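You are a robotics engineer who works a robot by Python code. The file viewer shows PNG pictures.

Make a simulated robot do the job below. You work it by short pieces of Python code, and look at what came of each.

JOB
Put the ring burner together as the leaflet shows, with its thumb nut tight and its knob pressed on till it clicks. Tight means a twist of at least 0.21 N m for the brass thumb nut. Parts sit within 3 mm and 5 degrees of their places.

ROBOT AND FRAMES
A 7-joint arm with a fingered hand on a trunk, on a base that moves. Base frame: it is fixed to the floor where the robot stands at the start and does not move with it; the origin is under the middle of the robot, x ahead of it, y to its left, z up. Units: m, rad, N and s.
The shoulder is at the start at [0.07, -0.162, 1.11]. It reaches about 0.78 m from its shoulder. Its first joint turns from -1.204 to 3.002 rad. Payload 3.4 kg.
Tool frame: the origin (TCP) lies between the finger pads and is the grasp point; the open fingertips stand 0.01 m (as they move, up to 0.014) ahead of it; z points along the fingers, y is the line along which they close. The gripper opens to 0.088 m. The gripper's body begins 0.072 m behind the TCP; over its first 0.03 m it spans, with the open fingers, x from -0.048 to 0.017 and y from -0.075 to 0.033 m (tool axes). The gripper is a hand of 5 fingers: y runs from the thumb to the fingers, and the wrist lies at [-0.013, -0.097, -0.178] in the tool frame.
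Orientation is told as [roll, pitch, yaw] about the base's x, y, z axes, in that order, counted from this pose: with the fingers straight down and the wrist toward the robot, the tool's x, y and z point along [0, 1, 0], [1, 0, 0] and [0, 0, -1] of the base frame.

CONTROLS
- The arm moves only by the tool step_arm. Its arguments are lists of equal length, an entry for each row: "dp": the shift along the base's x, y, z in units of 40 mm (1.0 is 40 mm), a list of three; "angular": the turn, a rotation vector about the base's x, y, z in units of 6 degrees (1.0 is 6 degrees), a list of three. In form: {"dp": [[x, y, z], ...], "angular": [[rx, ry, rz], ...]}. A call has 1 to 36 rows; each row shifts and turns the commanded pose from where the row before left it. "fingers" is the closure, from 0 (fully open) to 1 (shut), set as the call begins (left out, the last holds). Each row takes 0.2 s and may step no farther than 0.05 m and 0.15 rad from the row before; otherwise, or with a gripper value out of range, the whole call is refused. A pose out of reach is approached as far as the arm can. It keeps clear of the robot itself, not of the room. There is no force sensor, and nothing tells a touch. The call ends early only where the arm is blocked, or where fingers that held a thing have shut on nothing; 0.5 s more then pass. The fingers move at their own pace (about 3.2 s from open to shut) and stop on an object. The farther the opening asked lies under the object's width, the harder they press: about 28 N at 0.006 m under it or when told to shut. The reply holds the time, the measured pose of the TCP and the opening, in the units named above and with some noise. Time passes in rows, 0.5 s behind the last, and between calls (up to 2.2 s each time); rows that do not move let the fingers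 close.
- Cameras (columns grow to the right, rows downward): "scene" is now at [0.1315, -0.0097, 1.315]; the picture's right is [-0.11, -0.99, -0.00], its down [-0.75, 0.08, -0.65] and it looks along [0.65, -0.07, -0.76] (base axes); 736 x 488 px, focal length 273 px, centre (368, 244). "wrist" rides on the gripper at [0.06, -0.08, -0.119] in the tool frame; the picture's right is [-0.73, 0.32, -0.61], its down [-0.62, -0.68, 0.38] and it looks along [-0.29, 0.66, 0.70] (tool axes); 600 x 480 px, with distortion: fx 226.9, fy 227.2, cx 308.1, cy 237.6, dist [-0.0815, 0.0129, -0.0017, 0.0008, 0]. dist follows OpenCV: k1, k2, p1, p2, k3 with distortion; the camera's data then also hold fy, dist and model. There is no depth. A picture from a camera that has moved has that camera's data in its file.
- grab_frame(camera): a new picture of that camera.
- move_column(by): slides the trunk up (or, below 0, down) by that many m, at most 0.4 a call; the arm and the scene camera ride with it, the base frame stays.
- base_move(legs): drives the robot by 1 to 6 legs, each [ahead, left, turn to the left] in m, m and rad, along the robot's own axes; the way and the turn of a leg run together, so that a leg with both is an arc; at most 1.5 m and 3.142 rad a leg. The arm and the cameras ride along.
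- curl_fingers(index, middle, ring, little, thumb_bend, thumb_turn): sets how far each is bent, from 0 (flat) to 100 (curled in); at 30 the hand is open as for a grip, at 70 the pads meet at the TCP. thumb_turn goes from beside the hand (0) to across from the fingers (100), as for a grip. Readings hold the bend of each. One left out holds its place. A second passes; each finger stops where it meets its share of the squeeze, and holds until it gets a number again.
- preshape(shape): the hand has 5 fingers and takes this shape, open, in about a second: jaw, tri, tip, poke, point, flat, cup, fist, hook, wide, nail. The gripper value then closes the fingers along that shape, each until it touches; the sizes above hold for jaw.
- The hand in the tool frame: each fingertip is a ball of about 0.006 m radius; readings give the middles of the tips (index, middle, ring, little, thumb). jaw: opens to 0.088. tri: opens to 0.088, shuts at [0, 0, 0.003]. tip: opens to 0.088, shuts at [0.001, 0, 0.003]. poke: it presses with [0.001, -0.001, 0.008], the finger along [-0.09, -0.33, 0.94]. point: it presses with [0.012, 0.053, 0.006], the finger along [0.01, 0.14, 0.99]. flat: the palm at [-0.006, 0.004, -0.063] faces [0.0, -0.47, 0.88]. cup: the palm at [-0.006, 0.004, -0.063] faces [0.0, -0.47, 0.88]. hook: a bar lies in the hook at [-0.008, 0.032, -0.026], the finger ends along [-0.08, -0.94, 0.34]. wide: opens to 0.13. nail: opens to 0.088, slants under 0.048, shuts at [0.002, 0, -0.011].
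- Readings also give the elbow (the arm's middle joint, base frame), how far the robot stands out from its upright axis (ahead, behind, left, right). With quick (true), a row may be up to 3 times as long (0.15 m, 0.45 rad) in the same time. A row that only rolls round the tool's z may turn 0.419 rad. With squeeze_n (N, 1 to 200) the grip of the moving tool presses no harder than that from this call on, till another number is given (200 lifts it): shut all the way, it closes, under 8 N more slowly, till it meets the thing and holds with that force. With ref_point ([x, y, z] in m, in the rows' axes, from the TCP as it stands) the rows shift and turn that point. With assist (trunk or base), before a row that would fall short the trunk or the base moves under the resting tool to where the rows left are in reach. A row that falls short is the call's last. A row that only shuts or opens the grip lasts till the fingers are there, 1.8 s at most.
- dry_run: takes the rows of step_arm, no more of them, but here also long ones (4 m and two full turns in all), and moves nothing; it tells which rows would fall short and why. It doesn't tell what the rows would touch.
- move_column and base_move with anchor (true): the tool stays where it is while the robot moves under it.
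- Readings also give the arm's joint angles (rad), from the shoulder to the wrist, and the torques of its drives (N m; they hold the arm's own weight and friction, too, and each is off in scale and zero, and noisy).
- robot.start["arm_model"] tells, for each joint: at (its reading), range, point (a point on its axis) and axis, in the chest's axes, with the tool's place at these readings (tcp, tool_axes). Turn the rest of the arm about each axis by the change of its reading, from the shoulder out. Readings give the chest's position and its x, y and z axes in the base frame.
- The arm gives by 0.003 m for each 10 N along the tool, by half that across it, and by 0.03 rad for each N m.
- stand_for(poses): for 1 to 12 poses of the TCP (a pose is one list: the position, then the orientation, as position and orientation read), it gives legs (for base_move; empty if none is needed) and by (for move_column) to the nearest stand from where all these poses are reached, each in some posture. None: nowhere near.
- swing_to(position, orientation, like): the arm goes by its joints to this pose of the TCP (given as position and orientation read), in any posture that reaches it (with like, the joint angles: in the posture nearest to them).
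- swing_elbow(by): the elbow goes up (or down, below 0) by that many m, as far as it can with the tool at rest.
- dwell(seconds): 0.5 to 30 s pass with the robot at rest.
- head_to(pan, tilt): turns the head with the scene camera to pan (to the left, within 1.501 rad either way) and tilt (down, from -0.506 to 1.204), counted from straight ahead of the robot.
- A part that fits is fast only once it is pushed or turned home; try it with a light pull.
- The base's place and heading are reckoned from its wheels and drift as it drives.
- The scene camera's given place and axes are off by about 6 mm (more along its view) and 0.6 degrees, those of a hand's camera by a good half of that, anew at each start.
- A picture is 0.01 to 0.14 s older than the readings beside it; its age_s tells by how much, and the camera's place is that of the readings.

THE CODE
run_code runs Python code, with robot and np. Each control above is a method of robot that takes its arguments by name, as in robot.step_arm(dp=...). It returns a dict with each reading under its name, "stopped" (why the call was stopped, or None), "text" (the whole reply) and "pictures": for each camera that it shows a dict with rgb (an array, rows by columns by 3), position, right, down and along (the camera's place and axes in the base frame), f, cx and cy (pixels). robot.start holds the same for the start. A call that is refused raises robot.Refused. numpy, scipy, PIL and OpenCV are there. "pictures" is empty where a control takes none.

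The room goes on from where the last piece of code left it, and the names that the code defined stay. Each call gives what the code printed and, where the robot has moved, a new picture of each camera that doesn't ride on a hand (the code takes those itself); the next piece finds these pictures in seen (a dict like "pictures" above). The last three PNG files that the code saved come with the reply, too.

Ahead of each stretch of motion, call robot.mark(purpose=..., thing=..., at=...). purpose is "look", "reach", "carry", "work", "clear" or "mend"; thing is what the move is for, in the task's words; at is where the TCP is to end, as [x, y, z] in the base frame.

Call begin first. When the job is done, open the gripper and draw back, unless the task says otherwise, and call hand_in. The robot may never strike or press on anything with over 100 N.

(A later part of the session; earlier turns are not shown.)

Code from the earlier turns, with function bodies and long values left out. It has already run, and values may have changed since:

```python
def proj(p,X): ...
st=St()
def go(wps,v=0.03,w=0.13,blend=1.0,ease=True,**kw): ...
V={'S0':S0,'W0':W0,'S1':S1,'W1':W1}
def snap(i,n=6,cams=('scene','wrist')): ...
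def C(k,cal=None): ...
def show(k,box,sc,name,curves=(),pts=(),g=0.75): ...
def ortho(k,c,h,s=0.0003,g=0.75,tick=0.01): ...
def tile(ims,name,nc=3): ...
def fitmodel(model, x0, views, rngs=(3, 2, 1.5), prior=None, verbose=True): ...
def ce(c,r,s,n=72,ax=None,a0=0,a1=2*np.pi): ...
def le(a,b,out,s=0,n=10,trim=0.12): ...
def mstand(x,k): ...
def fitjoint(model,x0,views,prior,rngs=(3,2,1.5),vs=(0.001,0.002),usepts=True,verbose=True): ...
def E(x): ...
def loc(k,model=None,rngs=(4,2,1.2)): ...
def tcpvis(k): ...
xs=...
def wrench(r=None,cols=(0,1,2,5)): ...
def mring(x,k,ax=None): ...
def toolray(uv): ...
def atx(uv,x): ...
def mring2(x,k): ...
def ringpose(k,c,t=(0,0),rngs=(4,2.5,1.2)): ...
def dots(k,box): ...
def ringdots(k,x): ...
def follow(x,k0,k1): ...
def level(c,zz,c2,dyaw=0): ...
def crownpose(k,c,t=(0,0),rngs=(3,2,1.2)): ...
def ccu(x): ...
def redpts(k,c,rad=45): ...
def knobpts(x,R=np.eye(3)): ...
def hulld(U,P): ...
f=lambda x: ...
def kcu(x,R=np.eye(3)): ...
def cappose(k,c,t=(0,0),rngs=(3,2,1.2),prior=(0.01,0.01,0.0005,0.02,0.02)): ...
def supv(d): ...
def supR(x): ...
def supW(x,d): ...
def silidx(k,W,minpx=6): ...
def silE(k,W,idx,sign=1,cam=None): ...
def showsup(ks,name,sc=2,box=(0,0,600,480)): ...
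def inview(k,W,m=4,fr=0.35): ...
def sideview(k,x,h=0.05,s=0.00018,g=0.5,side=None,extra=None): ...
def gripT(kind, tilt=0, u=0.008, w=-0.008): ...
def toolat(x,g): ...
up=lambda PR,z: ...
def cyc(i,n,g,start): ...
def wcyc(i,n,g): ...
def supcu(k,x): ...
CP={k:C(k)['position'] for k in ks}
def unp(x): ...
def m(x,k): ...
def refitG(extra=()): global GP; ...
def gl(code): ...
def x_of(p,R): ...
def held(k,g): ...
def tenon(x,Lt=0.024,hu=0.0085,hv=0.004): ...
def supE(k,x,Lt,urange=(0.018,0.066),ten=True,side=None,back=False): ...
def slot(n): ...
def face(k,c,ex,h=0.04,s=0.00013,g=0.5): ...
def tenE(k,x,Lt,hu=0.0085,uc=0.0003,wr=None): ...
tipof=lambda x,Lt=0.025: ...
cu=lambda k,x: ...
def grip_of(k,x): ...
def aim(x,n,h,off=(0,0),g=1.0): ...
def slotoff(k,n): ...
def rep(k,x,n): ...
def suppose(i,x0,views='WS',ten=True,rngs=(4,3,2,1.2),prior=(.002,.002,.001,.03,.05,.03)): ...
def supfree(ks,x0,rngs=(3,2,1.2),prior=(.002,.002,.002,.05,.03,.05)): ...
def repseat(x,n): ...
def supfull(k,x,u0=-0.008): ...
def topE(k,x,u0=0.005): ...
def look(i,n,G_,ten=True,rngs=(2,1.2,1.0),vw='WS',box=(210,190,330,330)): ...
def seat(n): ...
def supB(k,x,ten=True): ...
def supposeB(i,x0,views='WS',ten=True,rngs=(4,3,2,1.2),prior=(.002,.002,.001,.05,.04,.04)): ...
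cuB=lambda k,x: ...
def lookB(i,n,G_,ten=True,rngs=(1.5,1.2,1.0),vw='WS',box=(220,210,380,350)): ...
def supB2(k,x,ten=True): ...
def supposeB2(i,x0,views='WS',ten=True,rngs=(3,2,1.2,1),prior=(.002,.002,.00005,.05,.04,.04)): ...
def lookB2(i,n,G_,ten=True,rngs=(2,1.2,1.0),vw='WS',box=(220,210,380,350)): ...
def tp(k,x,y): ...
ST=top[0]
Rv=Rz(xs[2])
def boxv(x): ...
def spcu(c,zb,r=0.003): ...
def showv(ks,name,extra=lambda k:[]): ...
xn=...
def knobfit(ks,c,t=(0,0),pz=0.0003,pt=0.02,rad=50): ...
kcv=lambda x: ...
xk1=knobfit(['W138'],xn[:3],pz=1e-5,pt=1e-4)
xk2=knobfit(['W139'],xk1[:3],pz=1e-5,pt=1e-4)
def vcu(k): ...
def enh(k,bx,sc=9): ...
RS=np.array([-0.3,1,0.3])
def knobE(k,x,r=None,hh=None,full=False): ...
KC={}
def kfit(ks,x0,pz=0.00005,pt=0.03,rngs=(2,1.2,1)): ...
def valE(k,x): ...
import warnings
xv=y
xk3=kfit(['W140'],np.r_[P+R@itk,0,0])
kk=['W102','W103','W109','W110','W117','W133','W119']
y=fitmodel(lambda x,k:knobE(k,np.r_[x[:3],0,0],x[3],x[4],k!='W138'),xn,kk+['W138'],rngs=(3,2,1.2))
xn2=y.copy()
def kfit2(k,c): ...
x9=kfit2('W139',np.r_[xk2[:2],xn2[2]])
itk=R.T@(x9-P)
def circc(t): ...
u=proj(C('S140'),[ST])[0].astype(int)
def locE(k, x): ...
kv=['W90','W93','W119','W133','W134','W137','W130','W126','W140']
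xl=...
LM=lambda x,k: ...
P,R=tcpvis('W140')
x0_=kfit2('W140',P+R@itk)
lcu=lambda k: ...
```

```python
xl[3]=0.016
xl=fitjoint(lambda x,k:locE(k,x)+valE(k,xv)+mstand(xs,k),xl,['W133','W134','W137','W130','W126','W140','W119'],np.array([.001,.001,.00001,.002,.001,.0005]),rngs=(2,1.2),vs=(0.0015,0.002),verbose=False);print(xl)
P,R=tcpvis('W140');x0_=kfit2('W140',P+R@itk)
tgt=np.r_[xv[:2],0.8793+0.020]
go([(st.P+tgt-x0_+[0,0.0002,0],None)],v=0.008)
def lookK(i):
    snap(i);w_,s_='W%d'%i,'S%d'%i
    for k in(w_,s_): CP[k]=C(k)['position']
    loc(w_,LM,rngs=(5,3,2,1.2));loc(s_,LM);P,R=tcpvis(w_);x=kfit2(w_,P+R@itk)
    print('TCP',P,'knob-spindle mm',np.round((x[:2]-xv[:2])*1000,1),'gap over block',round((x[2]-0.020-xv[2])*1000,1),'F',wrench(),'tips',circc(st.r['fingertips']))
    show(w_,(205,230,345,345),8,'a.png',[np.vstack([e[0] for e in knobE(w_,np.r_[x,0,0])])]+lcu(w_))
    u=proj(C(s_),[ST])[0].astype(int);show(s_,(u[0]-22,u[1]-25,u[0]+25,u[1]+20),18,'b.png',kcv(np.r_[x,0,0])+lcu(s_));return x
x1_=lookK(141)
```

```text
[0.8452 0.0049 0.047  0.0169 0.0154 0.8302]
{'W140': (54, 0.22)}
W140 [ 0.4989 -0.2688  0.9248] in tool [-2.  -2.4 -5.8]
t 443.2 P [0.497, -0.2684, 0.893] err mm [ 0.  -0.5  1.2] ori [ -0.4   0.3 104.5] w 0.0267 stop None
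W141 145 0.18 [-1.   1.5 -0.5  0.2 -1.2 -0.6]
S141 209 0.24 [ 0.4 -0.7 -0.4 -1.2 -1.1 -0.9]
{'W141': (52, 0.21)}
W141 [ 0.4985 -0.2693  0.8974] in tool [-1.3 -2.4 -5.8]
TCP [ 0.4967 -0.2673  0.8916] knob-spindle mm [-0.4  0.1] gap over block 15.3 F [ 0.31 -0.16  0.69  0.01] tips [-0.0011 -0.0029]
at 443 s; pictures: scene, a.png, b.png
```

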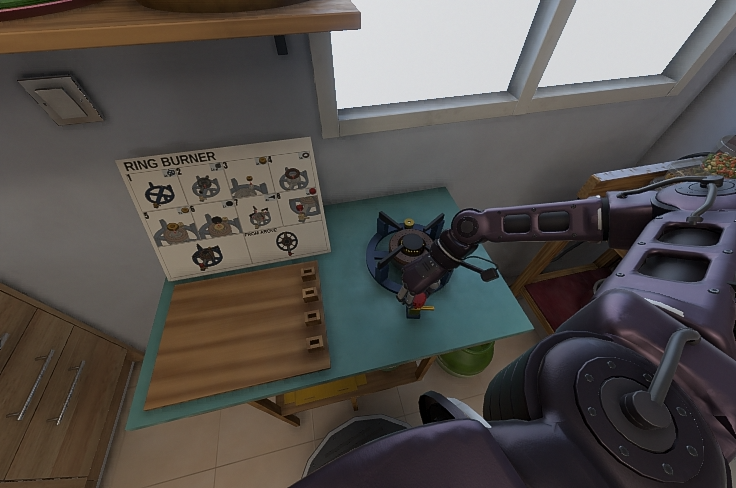

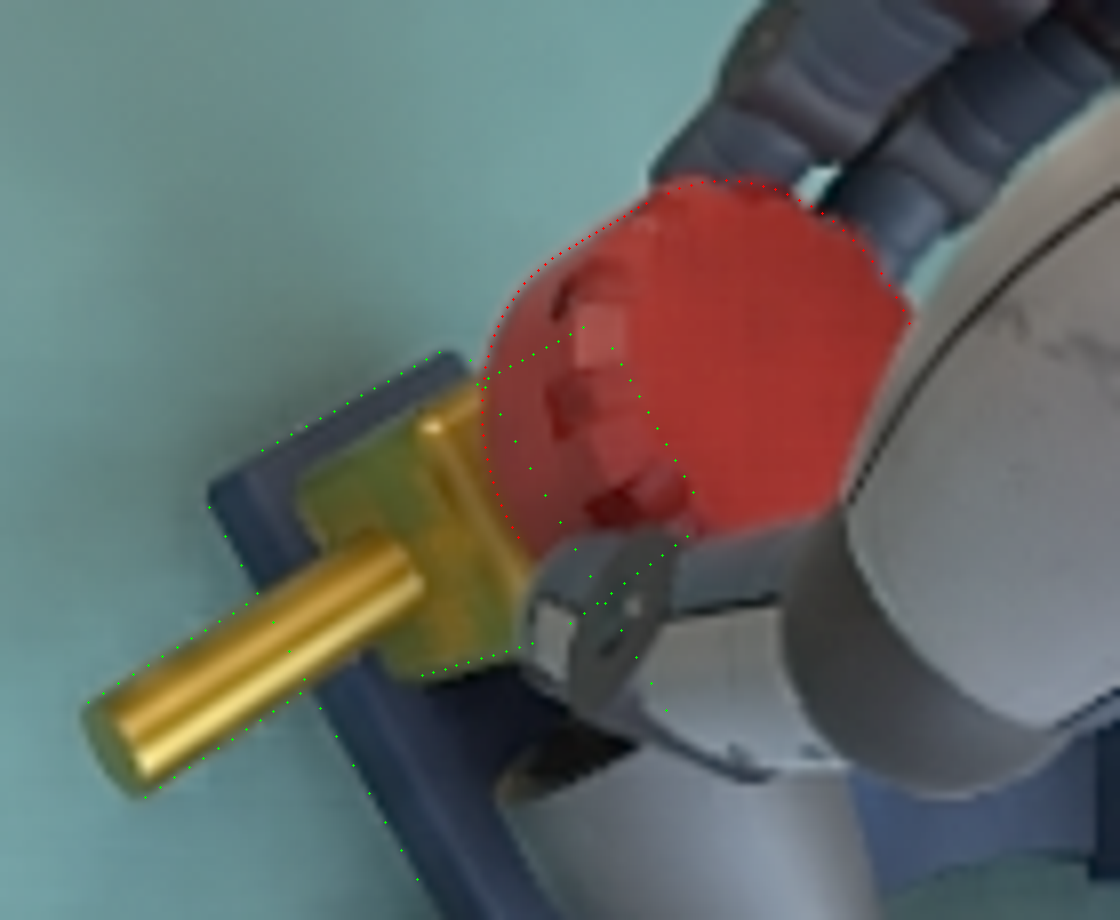

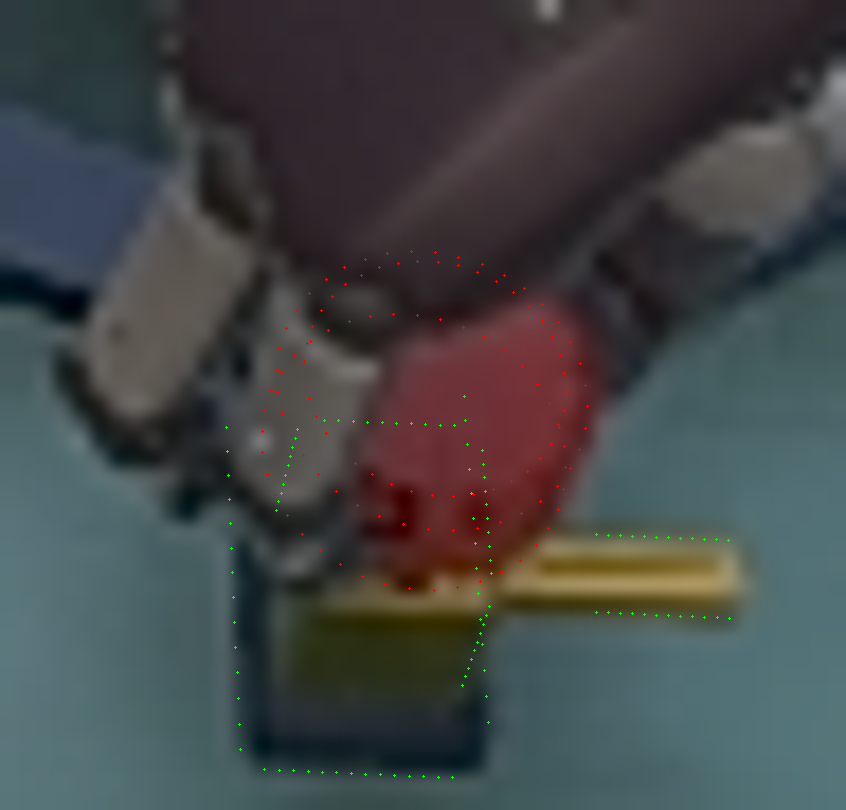

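```python
go([(st.P+[0.0002,-0.0001,-0.0062],None)],v=0.002,blend=0)
x2_=lookK(142)
```

```text
t 444.5 P [0.496, -0.2665, 0.8868] err mm [-1.2  1.5  1.2] ori [ -0.3   0.3 104.5] w 0.0278 stop None
W142 139 0.14 [-1.1  0.5 -2.  -0.5  0.4 -0.5]
S142 192 0.26 [ 0.1 -0.6 -0.3 -1.  -1.  -1.6]
{'W142': (57, 0.18)}
W142 [ 0.4982 -0.2694  0.893 ] in tool [-1.3 -2.6 -5.8]
TCP [ 0.4963 -0.2672  0.8872] knob-spindle mm [-0.8 -0. ] gap over block 10.9 F [ 0.28 -0.95  2.65  0.06] tips [-0.0011 -0.0028]
at 445 s; pictures: scene, a.png, b.png
```

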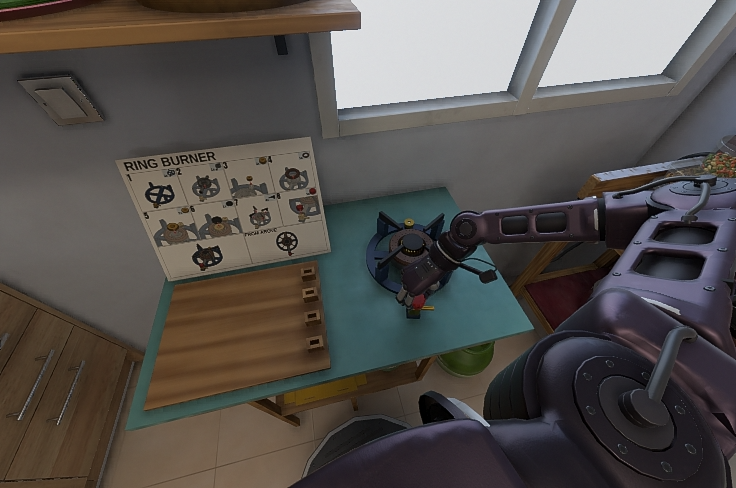

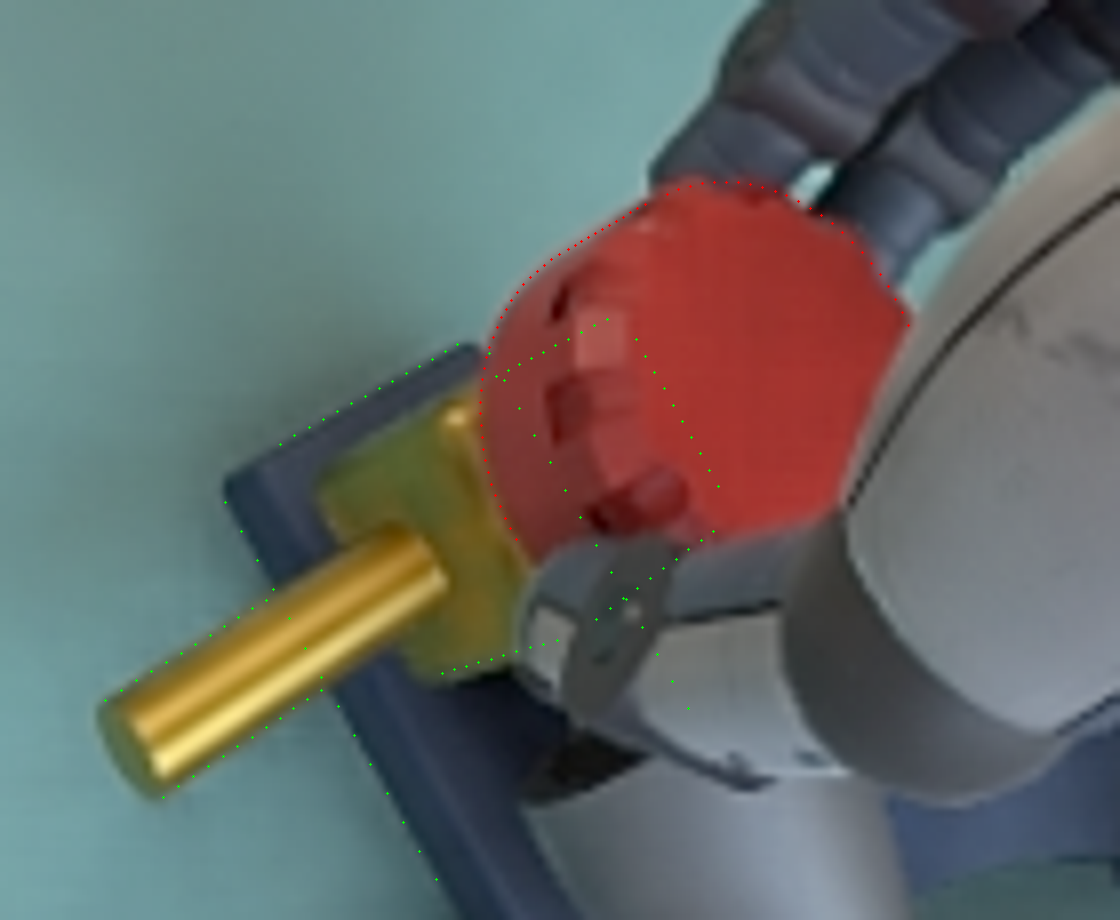

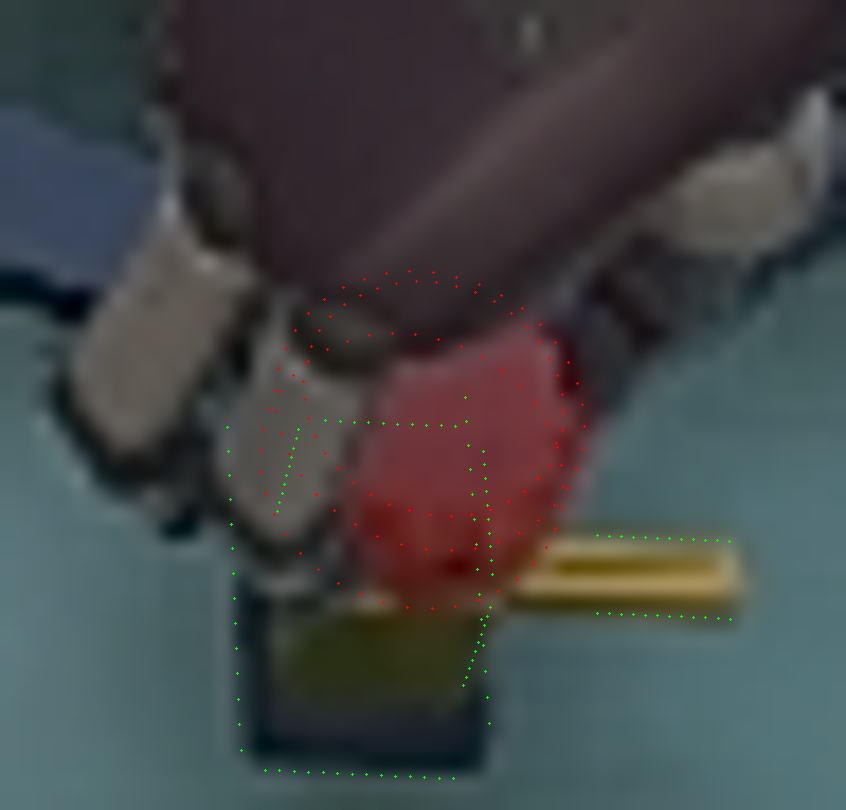

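```python
go([(st.P+[0.0005,-0.0002,-0.003],None)],v=0.0015,blend=0)
x3_=lookK(143)
```

```text
t 445.6 P [0.4973, -0.2686, 0.8841] err mm [-0.4 -0.4  1.5] ori [ -0.3   0.2 104.5] w 0.0267 stop None
W143 144 0.15 [-0.2  0.3 -0.6 -0.  -0.  -1.8]
S143 192 0.3 [ 0.3 -0.6 -0.3 -0.9 -1.1 -1.9]
{'W143': (53, 0.18)}
W143 [ 0.4989 -0.2692  0.8883] in tool [-1.5 -2.1 -5.8]
TCP [ 0.497  -0.2675  0.8824] knob-spindle mm [-0.1  0.2] gap over block 6.2 F [-0.07  2.19  1.   -0.01] tips [-0.0011 -0.0027]
at 446 s; pictures: scene, a.png, b.png
```

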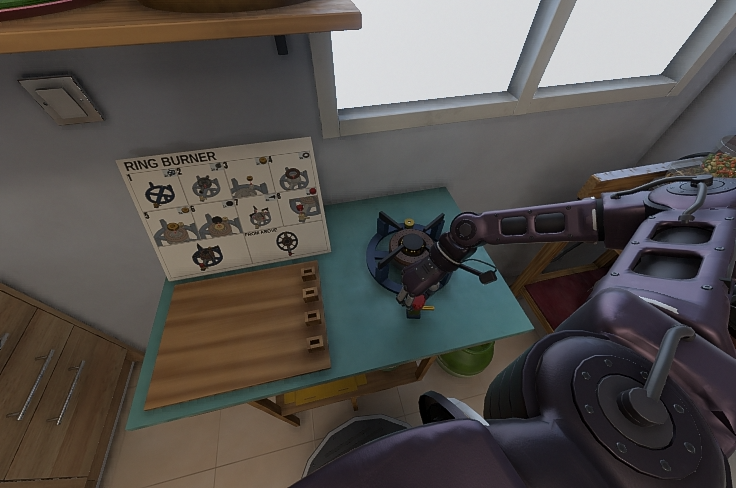

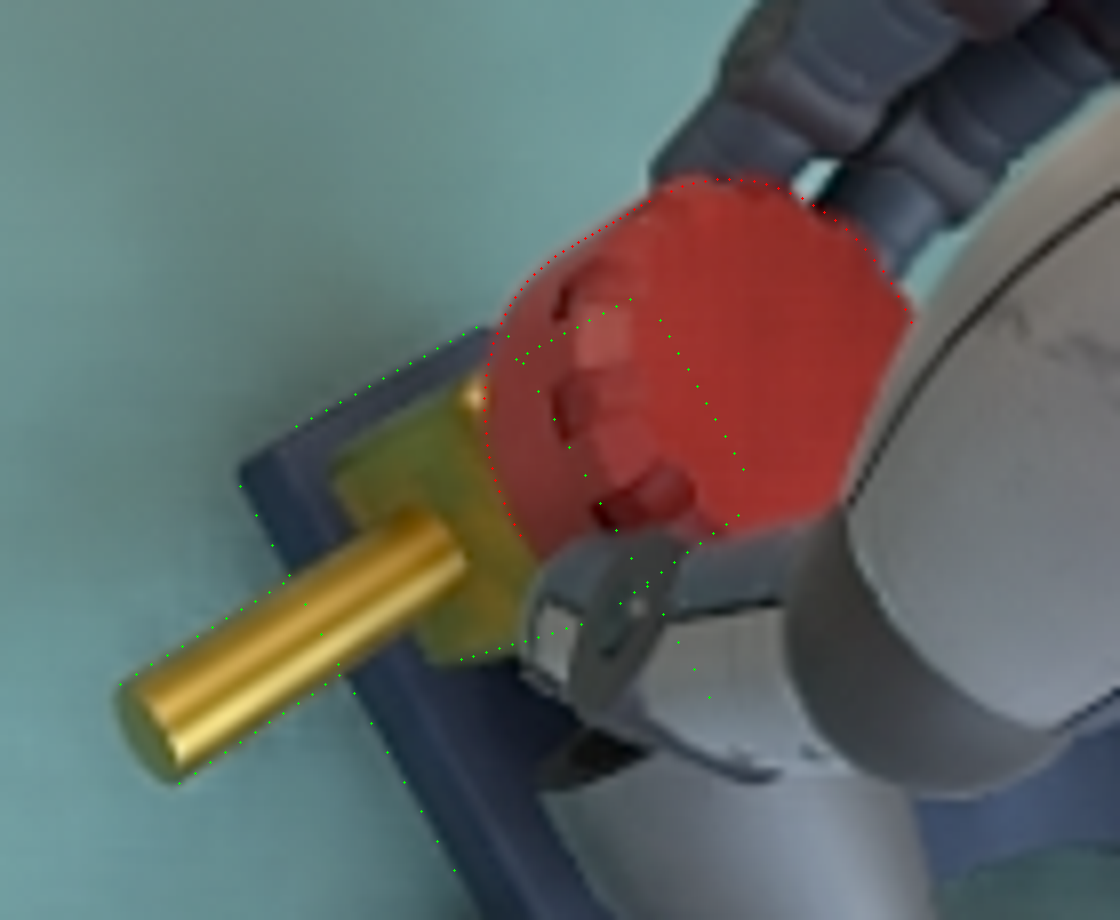

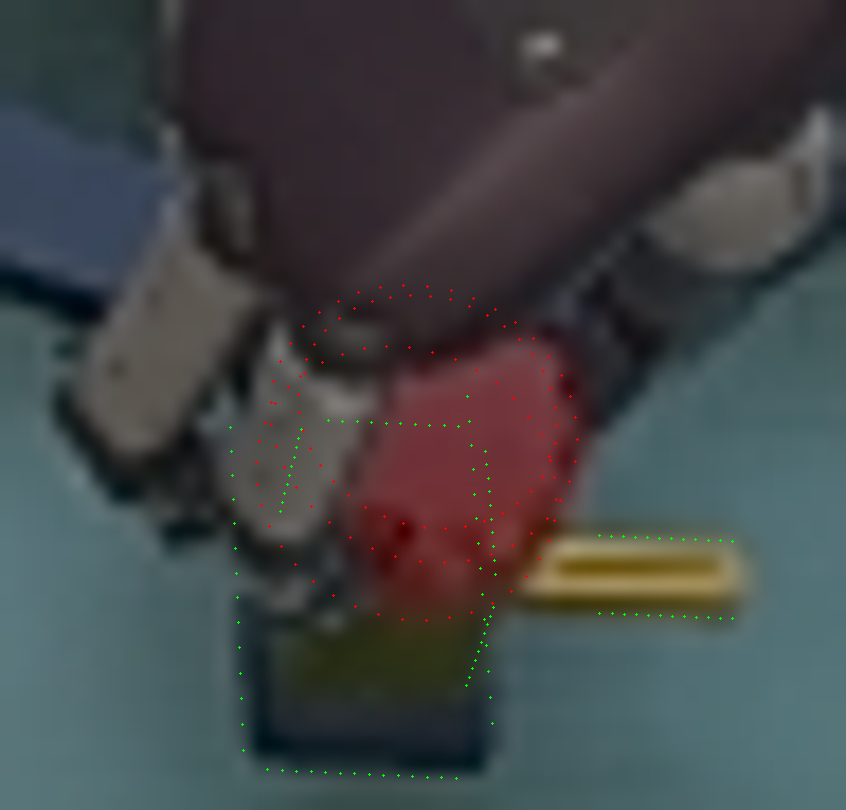

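```python
robot.mark(purpose='work',thing='red knob',at=[0.497,-0.2675,0.876])
go([(st.P+[0,0.0004,-0.005],None)],v=0.0017,blend=0,ease=False,squeeze_n=20)
x4_=lookK(144);print(st.r['fingertips'])
if wrench()[2]<15:
    go([(st.P+[0,0,-0.003],None)],v=0.0015,blend=0,ease=False)
    x5_=lookK(145);print(st.r['fingertips'])
```

```text
t 446.6 P [0.4955, -0.2676, 0.8794] err mm [-2.2  0.2  1.8] ori [ -0.4   0.3 104.4] w 0.0264 stop None
W144 142 0.1 [-1.   0.2 -0.6  0.8  0.7 -0.5]
S144 196 0.26 [ 0.2 -0.6  0.  -1.  -1.  -1. ]
{'W144': (56, 0.2)}
W144 [ 0.4992 -0.269   0.8841] in tool [-1.8 -1.9 -5.8]
TCP [ 0.497  -0.2676  0.8783] knob-spindle mm [0.2 0.3] gap over block 2.0 F [ 0.21 -0.85  2.67  0.08] tips [-0.0009 -0.0026]
[[0.008, 0.0171, 0.0032], [-0.008, 0.0178, 0.0034], [-0.0209, -0.0023, -0.055], [-0.0311, -0.0045, -0.0594], [-0.0007, -0.0242, 0.0007]]
t 447.5 P [0.4966, -0.2674, 0.8764] err mm [-1.1  0.4  1.8] ori [ -0.4   0.1 104.5] w 0.0254 stop None
W145 140 0.07 [-0.5  1.1 -0.4  0.   0.5 -0. ]
S145 202 0.24 [ 0.1 -0.5 -0.  -0.7 -0.6 -2.1]
{'W145': (53, 0.2)}
W145 [ 0.499  -0.2688  0.8822] in tool [-1.9 -1.9 -5.8]
TCP [ 0.4967 -0.2675  0.8764] knob-spindle mm [0.  0.6] gap over block 0.1 F [ 0.65 -1.1   3.57 -0.07] tips [-0.0029 -0.0029]
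[[0.0074, 0.0159, 0.0033], [-0.0071, 0.0181, 0.0037], [-0.0209, -0.0023, -0.055], [-0.0311, -0.0045, -0.0594], [-0.0007, -0.0242, 0.0007]]
at 448 s; pictures: scene, a.png, b.png
```

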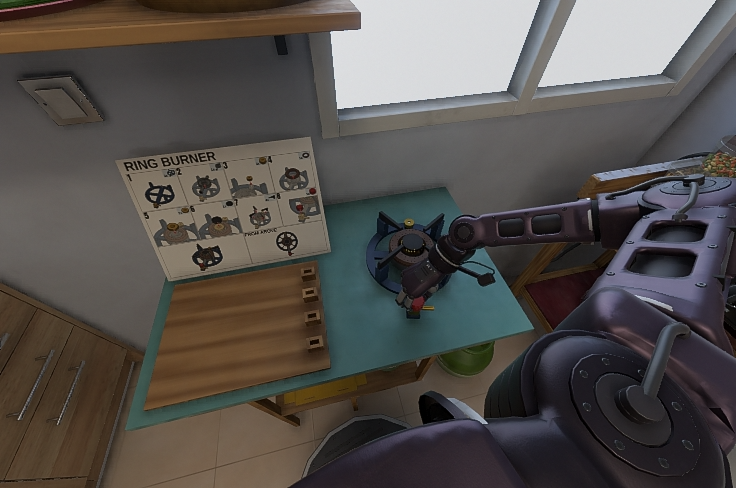

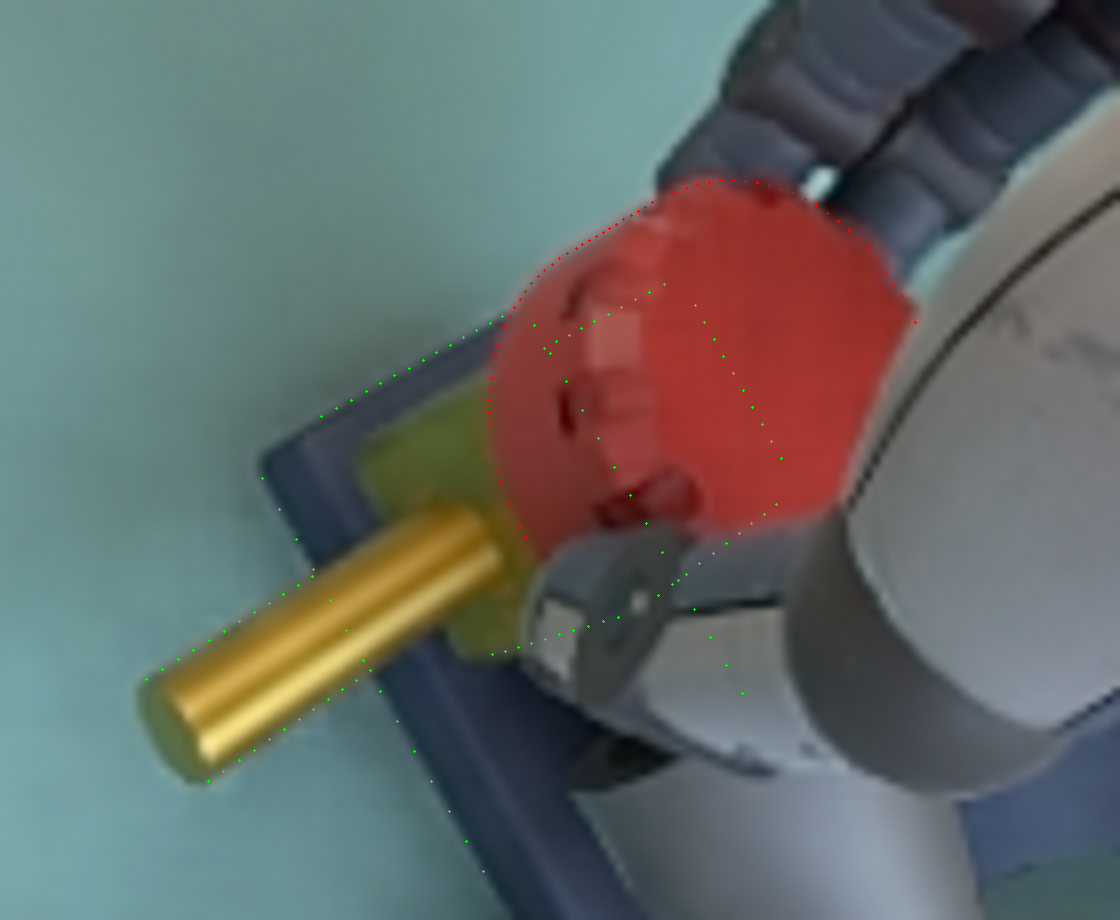

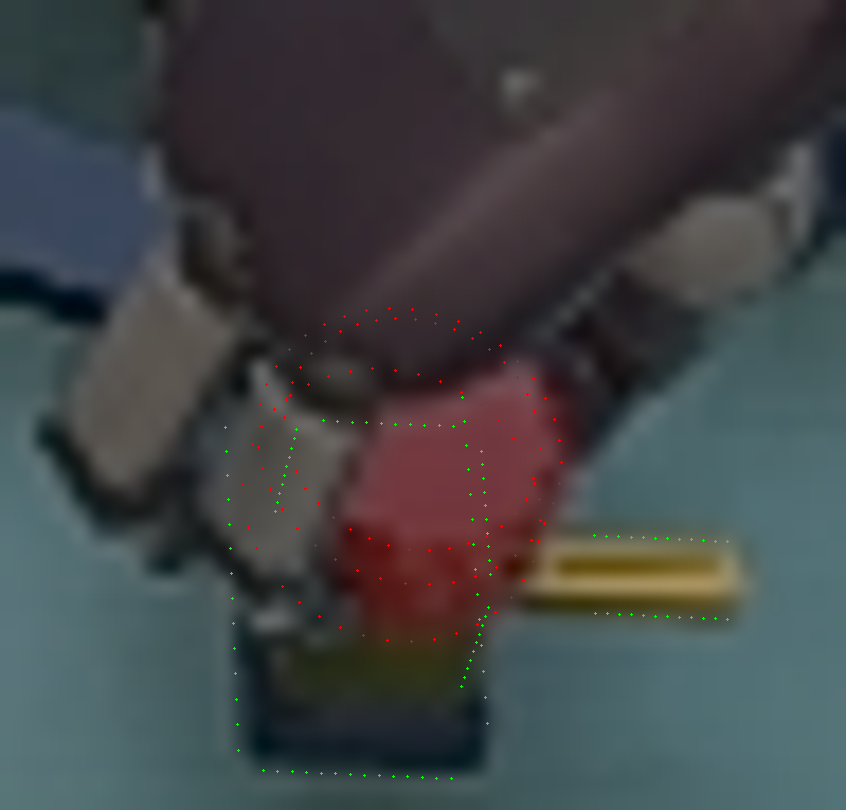

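```python
go([(st.P+[0,0,-0.003],None)],v=0.0015,blend=0,ease=False)
x6_=lookK(146);print(st.r['fingertips'])
if wrench()[2]<18:
    go([(st.P+[0,0,-0.003],None)],v=0.0015,blend=0,ease=False)
    x7_=lookK(147);print(st.r['fingertips'])
print(st.r['text'])
```

```text
t 448.2 P [0.4966, -0.2662, 0.8766] err mm [-1.1  1.6  5. ] ori [ -0.2  -0.1 104.6] w 0.0253 stop None
W146 136 0.14 [ 0.5  1.1 -0.3  1.2  0.7 -0.8]
S146 212 0.27 [ 0.3 -0.4  1.  -0.6 -1.1 -1.2]
{'W146': (51, 0.2)}
W146 [ 0.4991 -0.2679  0.8807] in tool [-2.6 -1.7 -5.8]
TCP [ 0.4962 -0.2669  0.8749] knob-spindle mm [0.1 1.5] gap over block -1.4 F [-0.68 -2.23 12.48 -0.  ] tips [-0.0023 -0.0033]
[[0.0086, 0.0147, 0.0039], [-0.0078, 0.017, 0.0028], [-0.0209, -0.0023, -0.055], [-0.0311, -0.0045, -0.0594], [-0.0007, -0.0242, 0.0007]]
t 448.8 P [0.4959, -0.2676, 0.8753] err mm [-1.8  0.2  6.7] ori [ -0.5   0.  104.5] w 0.0253 stop None
W147 139 0.16 [-0.2 -0.9  0.1  3.   1.7 -1.2]
S147 183 0.35 [ 0.3 -0.1 -0.3 -0.6 -1.2 -0.9]
{'W147': (48, 0.24)}
W147 [ 0.4993 -0.2676  0.8804] in tool [-3.  -1.6 -5.8]
TCP [ 0.496  -0.2667  0.8745] knob-spindle mm [0.3 1.8] gap over block -1.8 F [-0.8  -4.22 19.04  0.03] tips [-0.0025 -0.0032]
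[[0.0086, 0.0147, 0.0039], [-0.0084, 0.017, 0.0025], [-0.0209, -0.0023, -0.055], [-0.0311, -0.0045, -0.0594], [-0.0007, -0.0242, 0.0007]]
clock: 448.8
position: [0.4959, -0.2676, 0.8753]
orientation: [-0.008, 0.0, 1.824]
grip_width: 0.0253
shape: tri
bend: [62.0, 61.0, 100.0, 100.0, 55.0, 100.0]
fingertips: [[0.0086, 0.0147, 0.0039], [-0.0084, 0.017, 0.0025], [-0.0209, -0.0023, -0.055], [-0.0311, -0.0045, -0.0594], [-0.0007, -0.0242, 0.0007]]
joint angles: [1.494, 1.433, -2.149, 1.998, 2.037, -0.689, -1.401]
joint torques: [1.41, -1.68, 0.44, -0.89, -0.7, 0.51, -0.15]
elbow: [0.3886, -0.5145, 1.2046]
joints allow a turn about the tool's z of: [0.524, -2.793]
trunk travel left (down, up): [-0.71, 0.23]
robot x, y, heading: [0.1207, -0.1142, 0.305]
stands out: [0.364, 0.261, 0.261, 0.532]
chest position: [0.1199, -0.1164, 1.2233]
chest axes: [[0.9541, 0.2995, 0.0015], [-0.2995, 0.9541, 0.0017], [-0.001, -0.002, 1.0]]
head pan, tilt: [-0.497, 0.901]
at 449 s; pictures: scene, a.png, b.png
```

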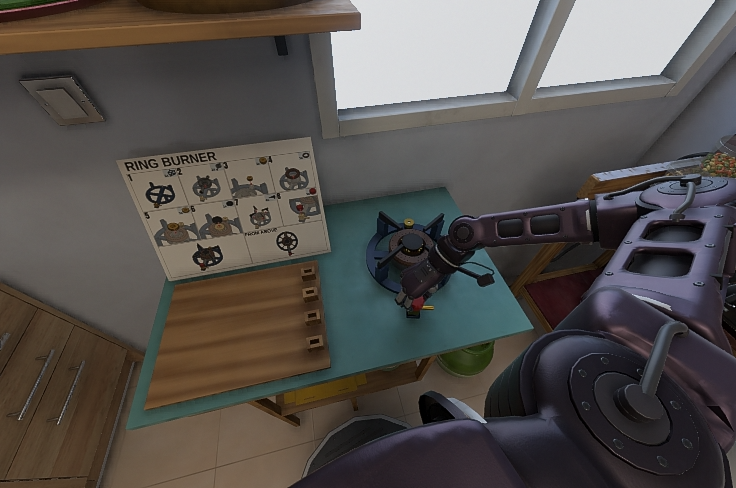

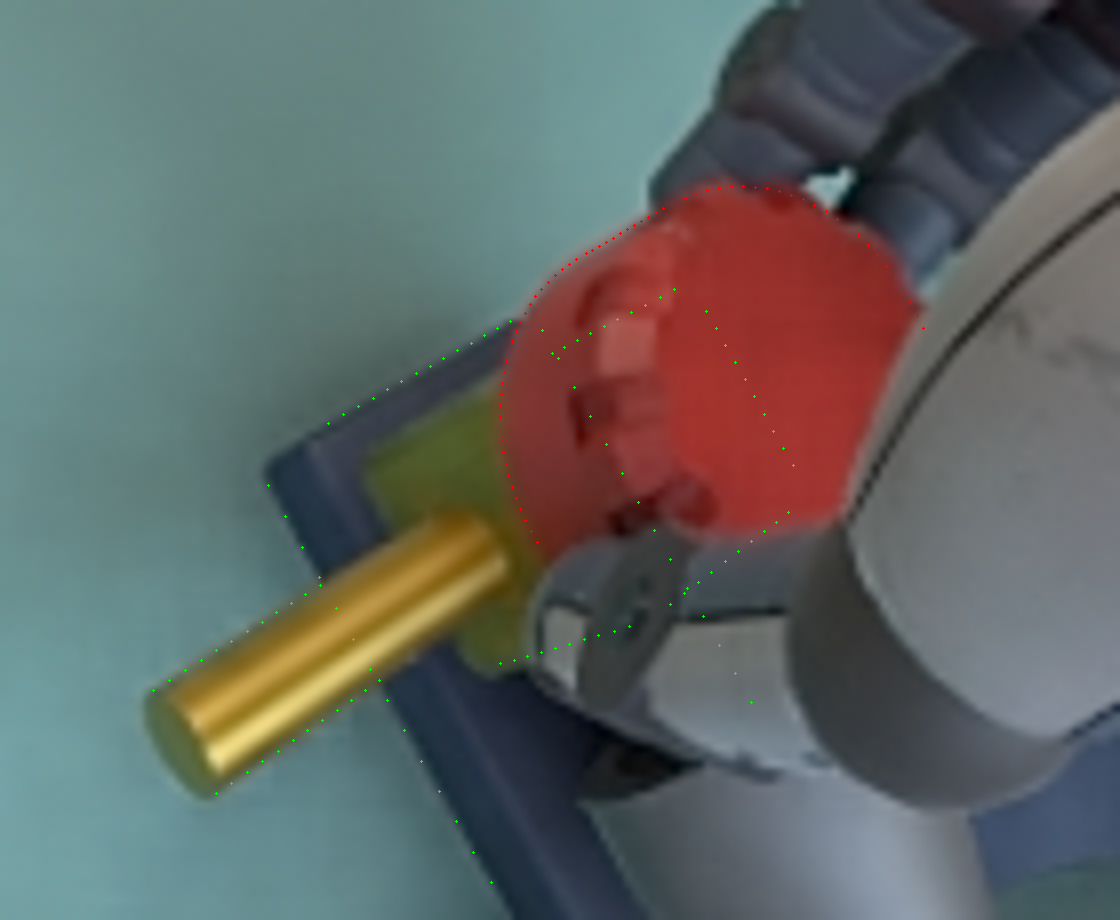

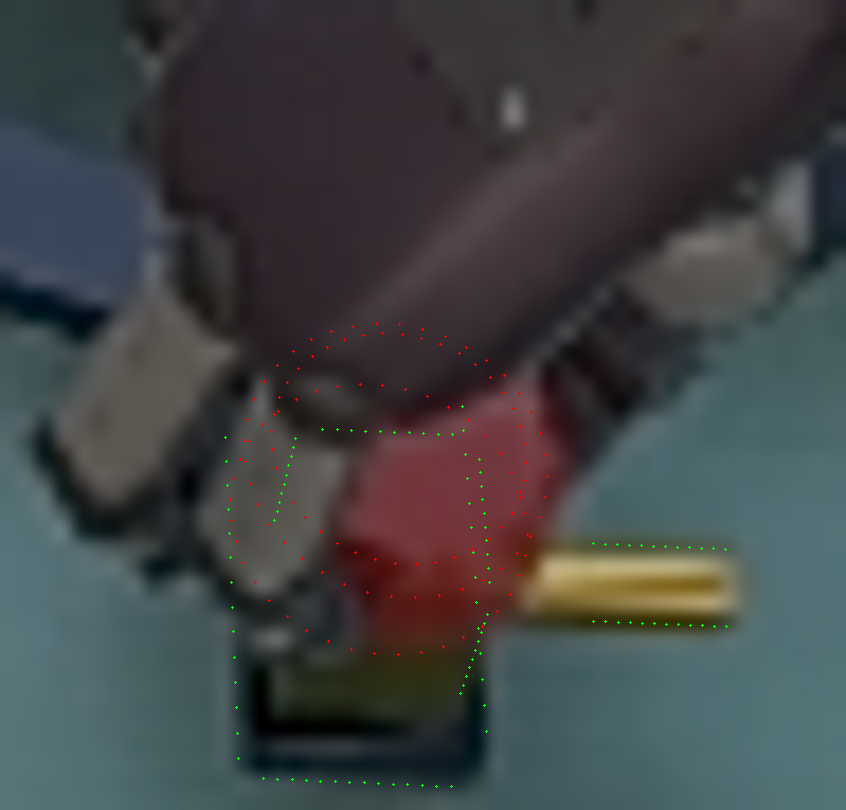

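```python
def kz(k):
    CP[k]=C(k)['position'];c=np.r_[xv[:2],0.8827];KC[k]=c;d=CP[k][:2]-c[:2];t=np.array([-d[1],d[0],0])/np.linalg.norm(d)
    x=fitmodel(lambda x,k:knobE(k,np.r_[c+x[0]*t+[0,0,x[1]],0,0]),[0,0],[k],rngs=(5,3,2,1.2,1),verbose=False);print(k,'knob top if on the spindle',round(c[2]+x[1],4),'side mm',round(x[0]*1000,1))
go([(st.P+[0,-0.0004,-0.0035],None)],v=0.0018,blend=0,ease=False)
lookK(148);print(st.P)
for i in range(144,149): kz('W%d'%i)
```

```text
t 449.5 P [0.4961, -0.2668, 0.8737] err mm [-1.6  1.4  8.6] ori [ -0.6   0.  104.5] w 0.0248 stop None
W148 138 0.17 [-0.8  0.3 -0.9  3.   0.1 -0.2]
S148 193 0.33 [ 0.2  0.4 -1.2 -0.2 -1.1 -0.7]
{'W148': (44, 0.17)}
W148 [ 0.4994 -0.2671  0.8791] in tool [-3.3 -1.3 -5.8]
TCP [ 0.496  -0.2666  0.8732] knob-spindle mm [0.5 2.3] gap over block -3.1 F [-1.61 -2.46 21.99 -0.04] tips [-0.0028 -0.0031]
[ 0.4977 -0.2682  0.8651]
W144 knob top if on the spindle 0.8848 side mm 0.1
W145 knob top if on the spindle 0.8831 side mm -0.1
W146 knob top if on the spindle 0.8829 side mm -0.2
W147 knob top if on the spindle 0.8831 side mm -0.1
W148 knob top if on the spindle 0.8827 side mm -0.1
at 450 s; pictures: scene, a.png, b.png
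```

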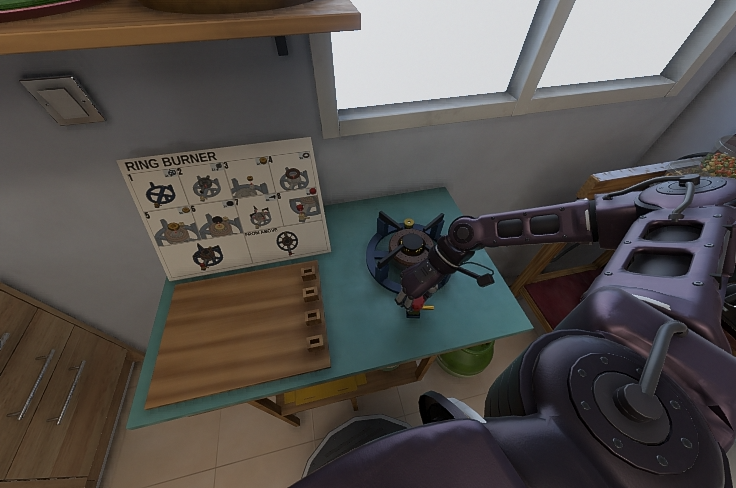

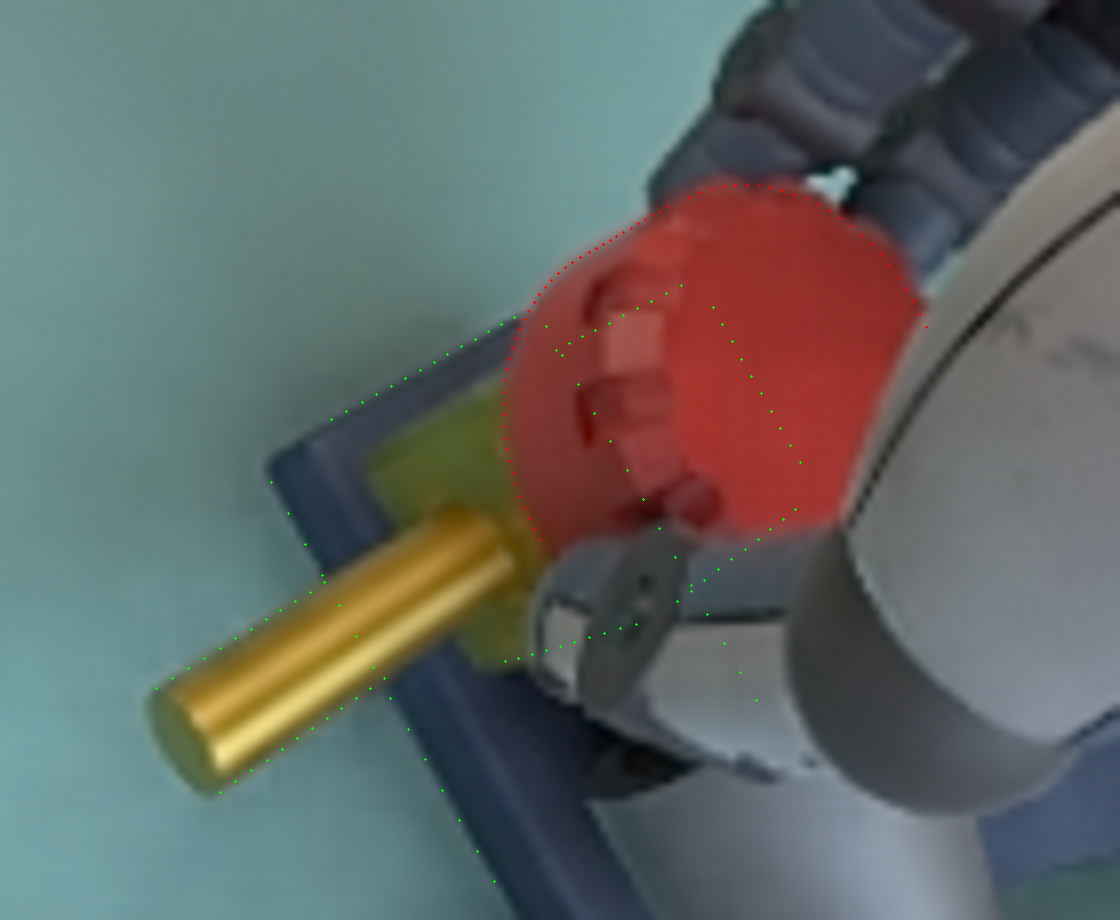

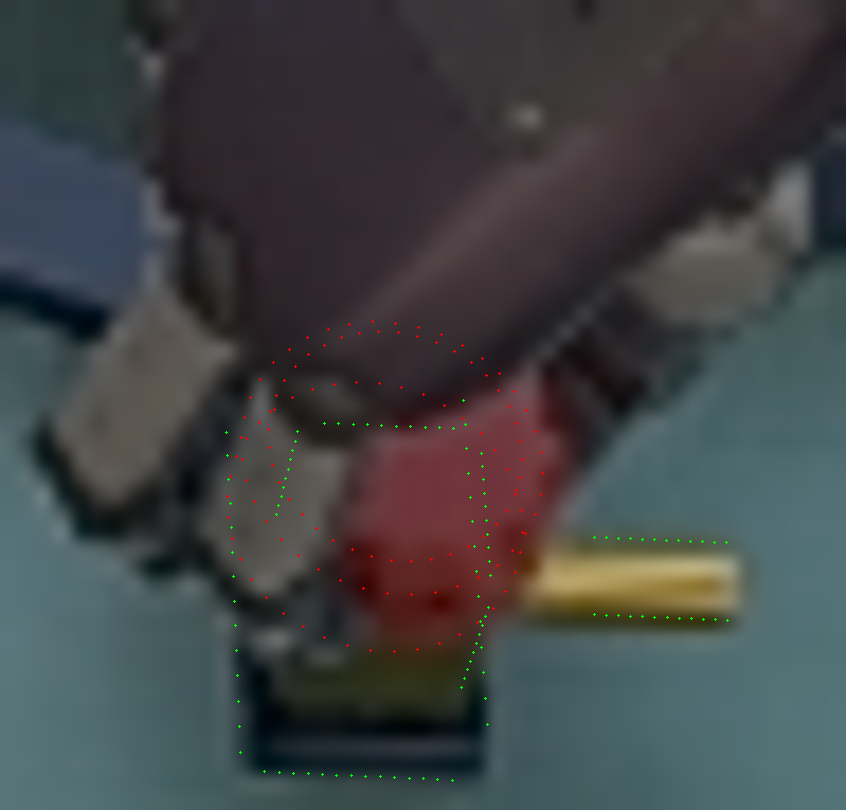

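```python
go([(np.r_[st.P[:2]+[0,0.0003],0.8765],None)],v=0.0025,blend=0)
lookK(149);kz('W149')
```

```text
t 450.9 P [0.4965, -0.2667, 0.8759] err mm [-1.2  1.2 -0.6] ori [ -0.2  -0.1 104.6] w 0.0241 stop None
W149 136 0.02 [-0.4  0.8 -1.2  1.7  0.7 -0.6]
S149 185 0.36 [ 0.1 -0.4  0.2 -1.  -0.8 -2. ]
{'W149': (44, 0.18)}
W149 [ 0.4991 -0.2683  0.8812] in tool [-2.6 -1.7 -5.8]
TCP [ 0.4962 -0.2673  0.8754] knob-spindle mm [0.1 1.1] gap over block -0.9 F [-0.97 -0.59  0.11  0.  ] tips [-0.0024 -0.0032]
W149 knob top if on the spindle 0.8829 side mm -0.1
at 451 s; pictures: scene, a.png, b.png
```

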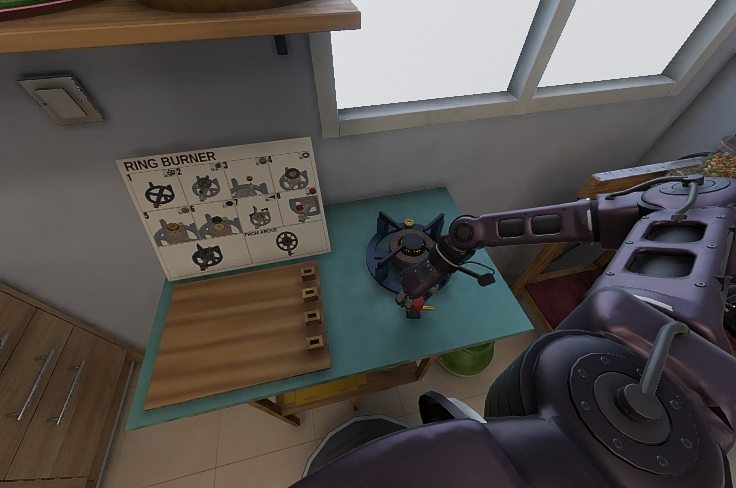

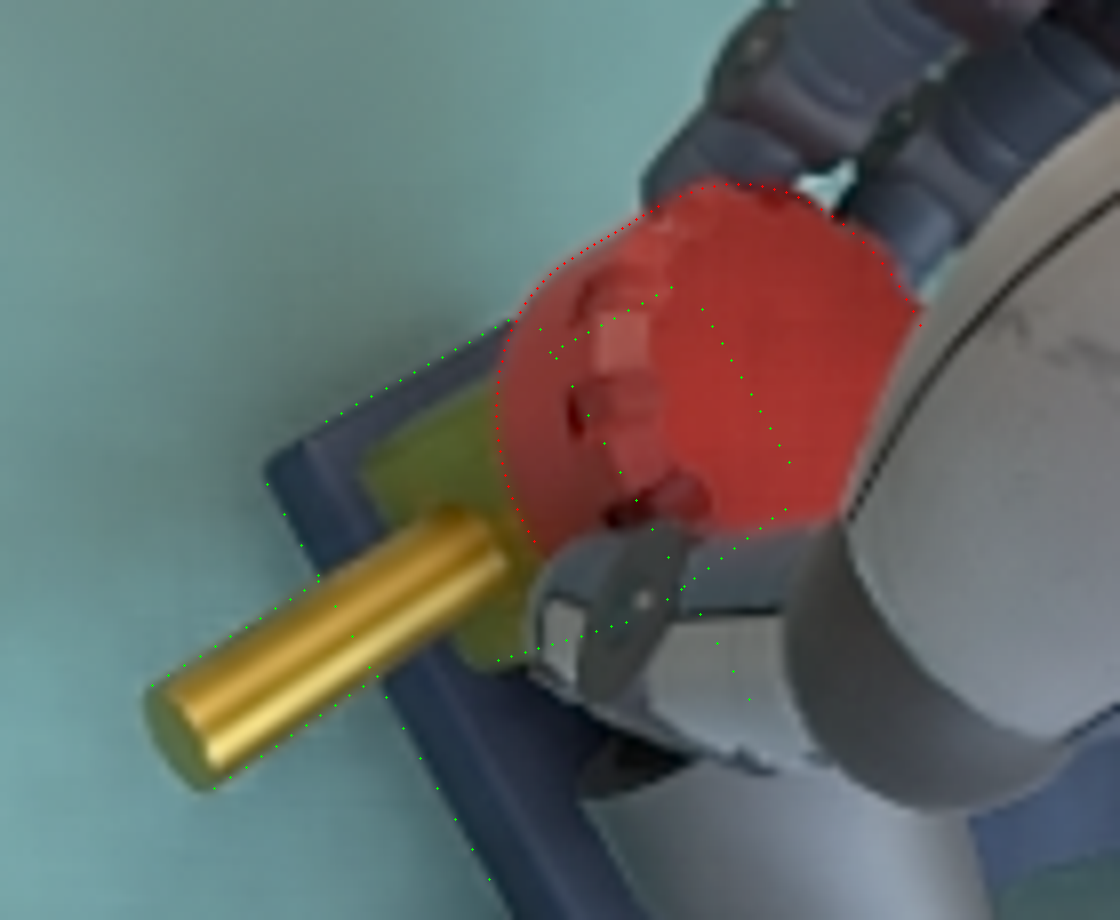

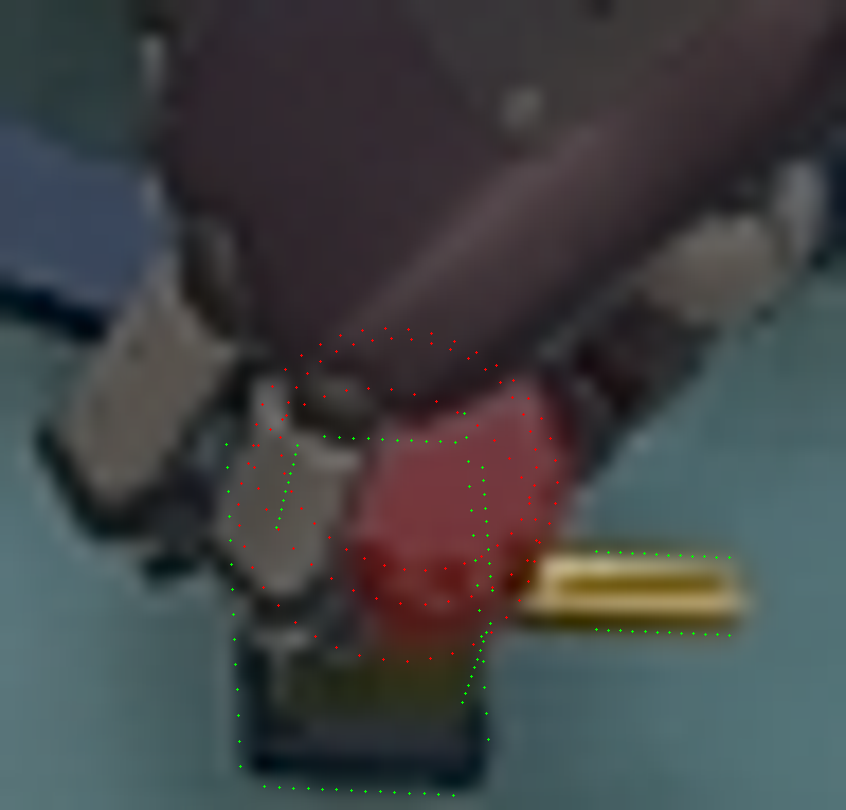

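```python
go([(st.P+[0,0,0.003],None)],v=0.0015,blend=0,ease=False)
lookK(150);kz('W150')
```

```text
t 452.0 P [0.4965, -0.2674, 0.8798] err mm [-1.2  0.5  0.3] ori [ -0.2   0.  104.6] w 0.0241 stop None
W150 147 0.18 [ 0.6 -0.6  0.7  1.2  0.5 -0.7]
S150 198 0.22 [-0.2 -0.4  0.3 -0.9 -0.5 -2.7]
{'W150': (54, 0.19)}
W150 [ 0.4996 -0.2678  0.8856] in tool [-2.6 -1.3 -5.8]
TCP [ 0.4968 -0.2672  0.8798] knob-spindle mm [0.6 1.6] gap over block 3.5 F [-1.28  0.68  0.06  0.05] tips [-0.0024 -0.0032]
W150 knob top if on the spindle 0.8882 side mm 0.3
at 452 s; pictures: scene, a.png, b.png
```

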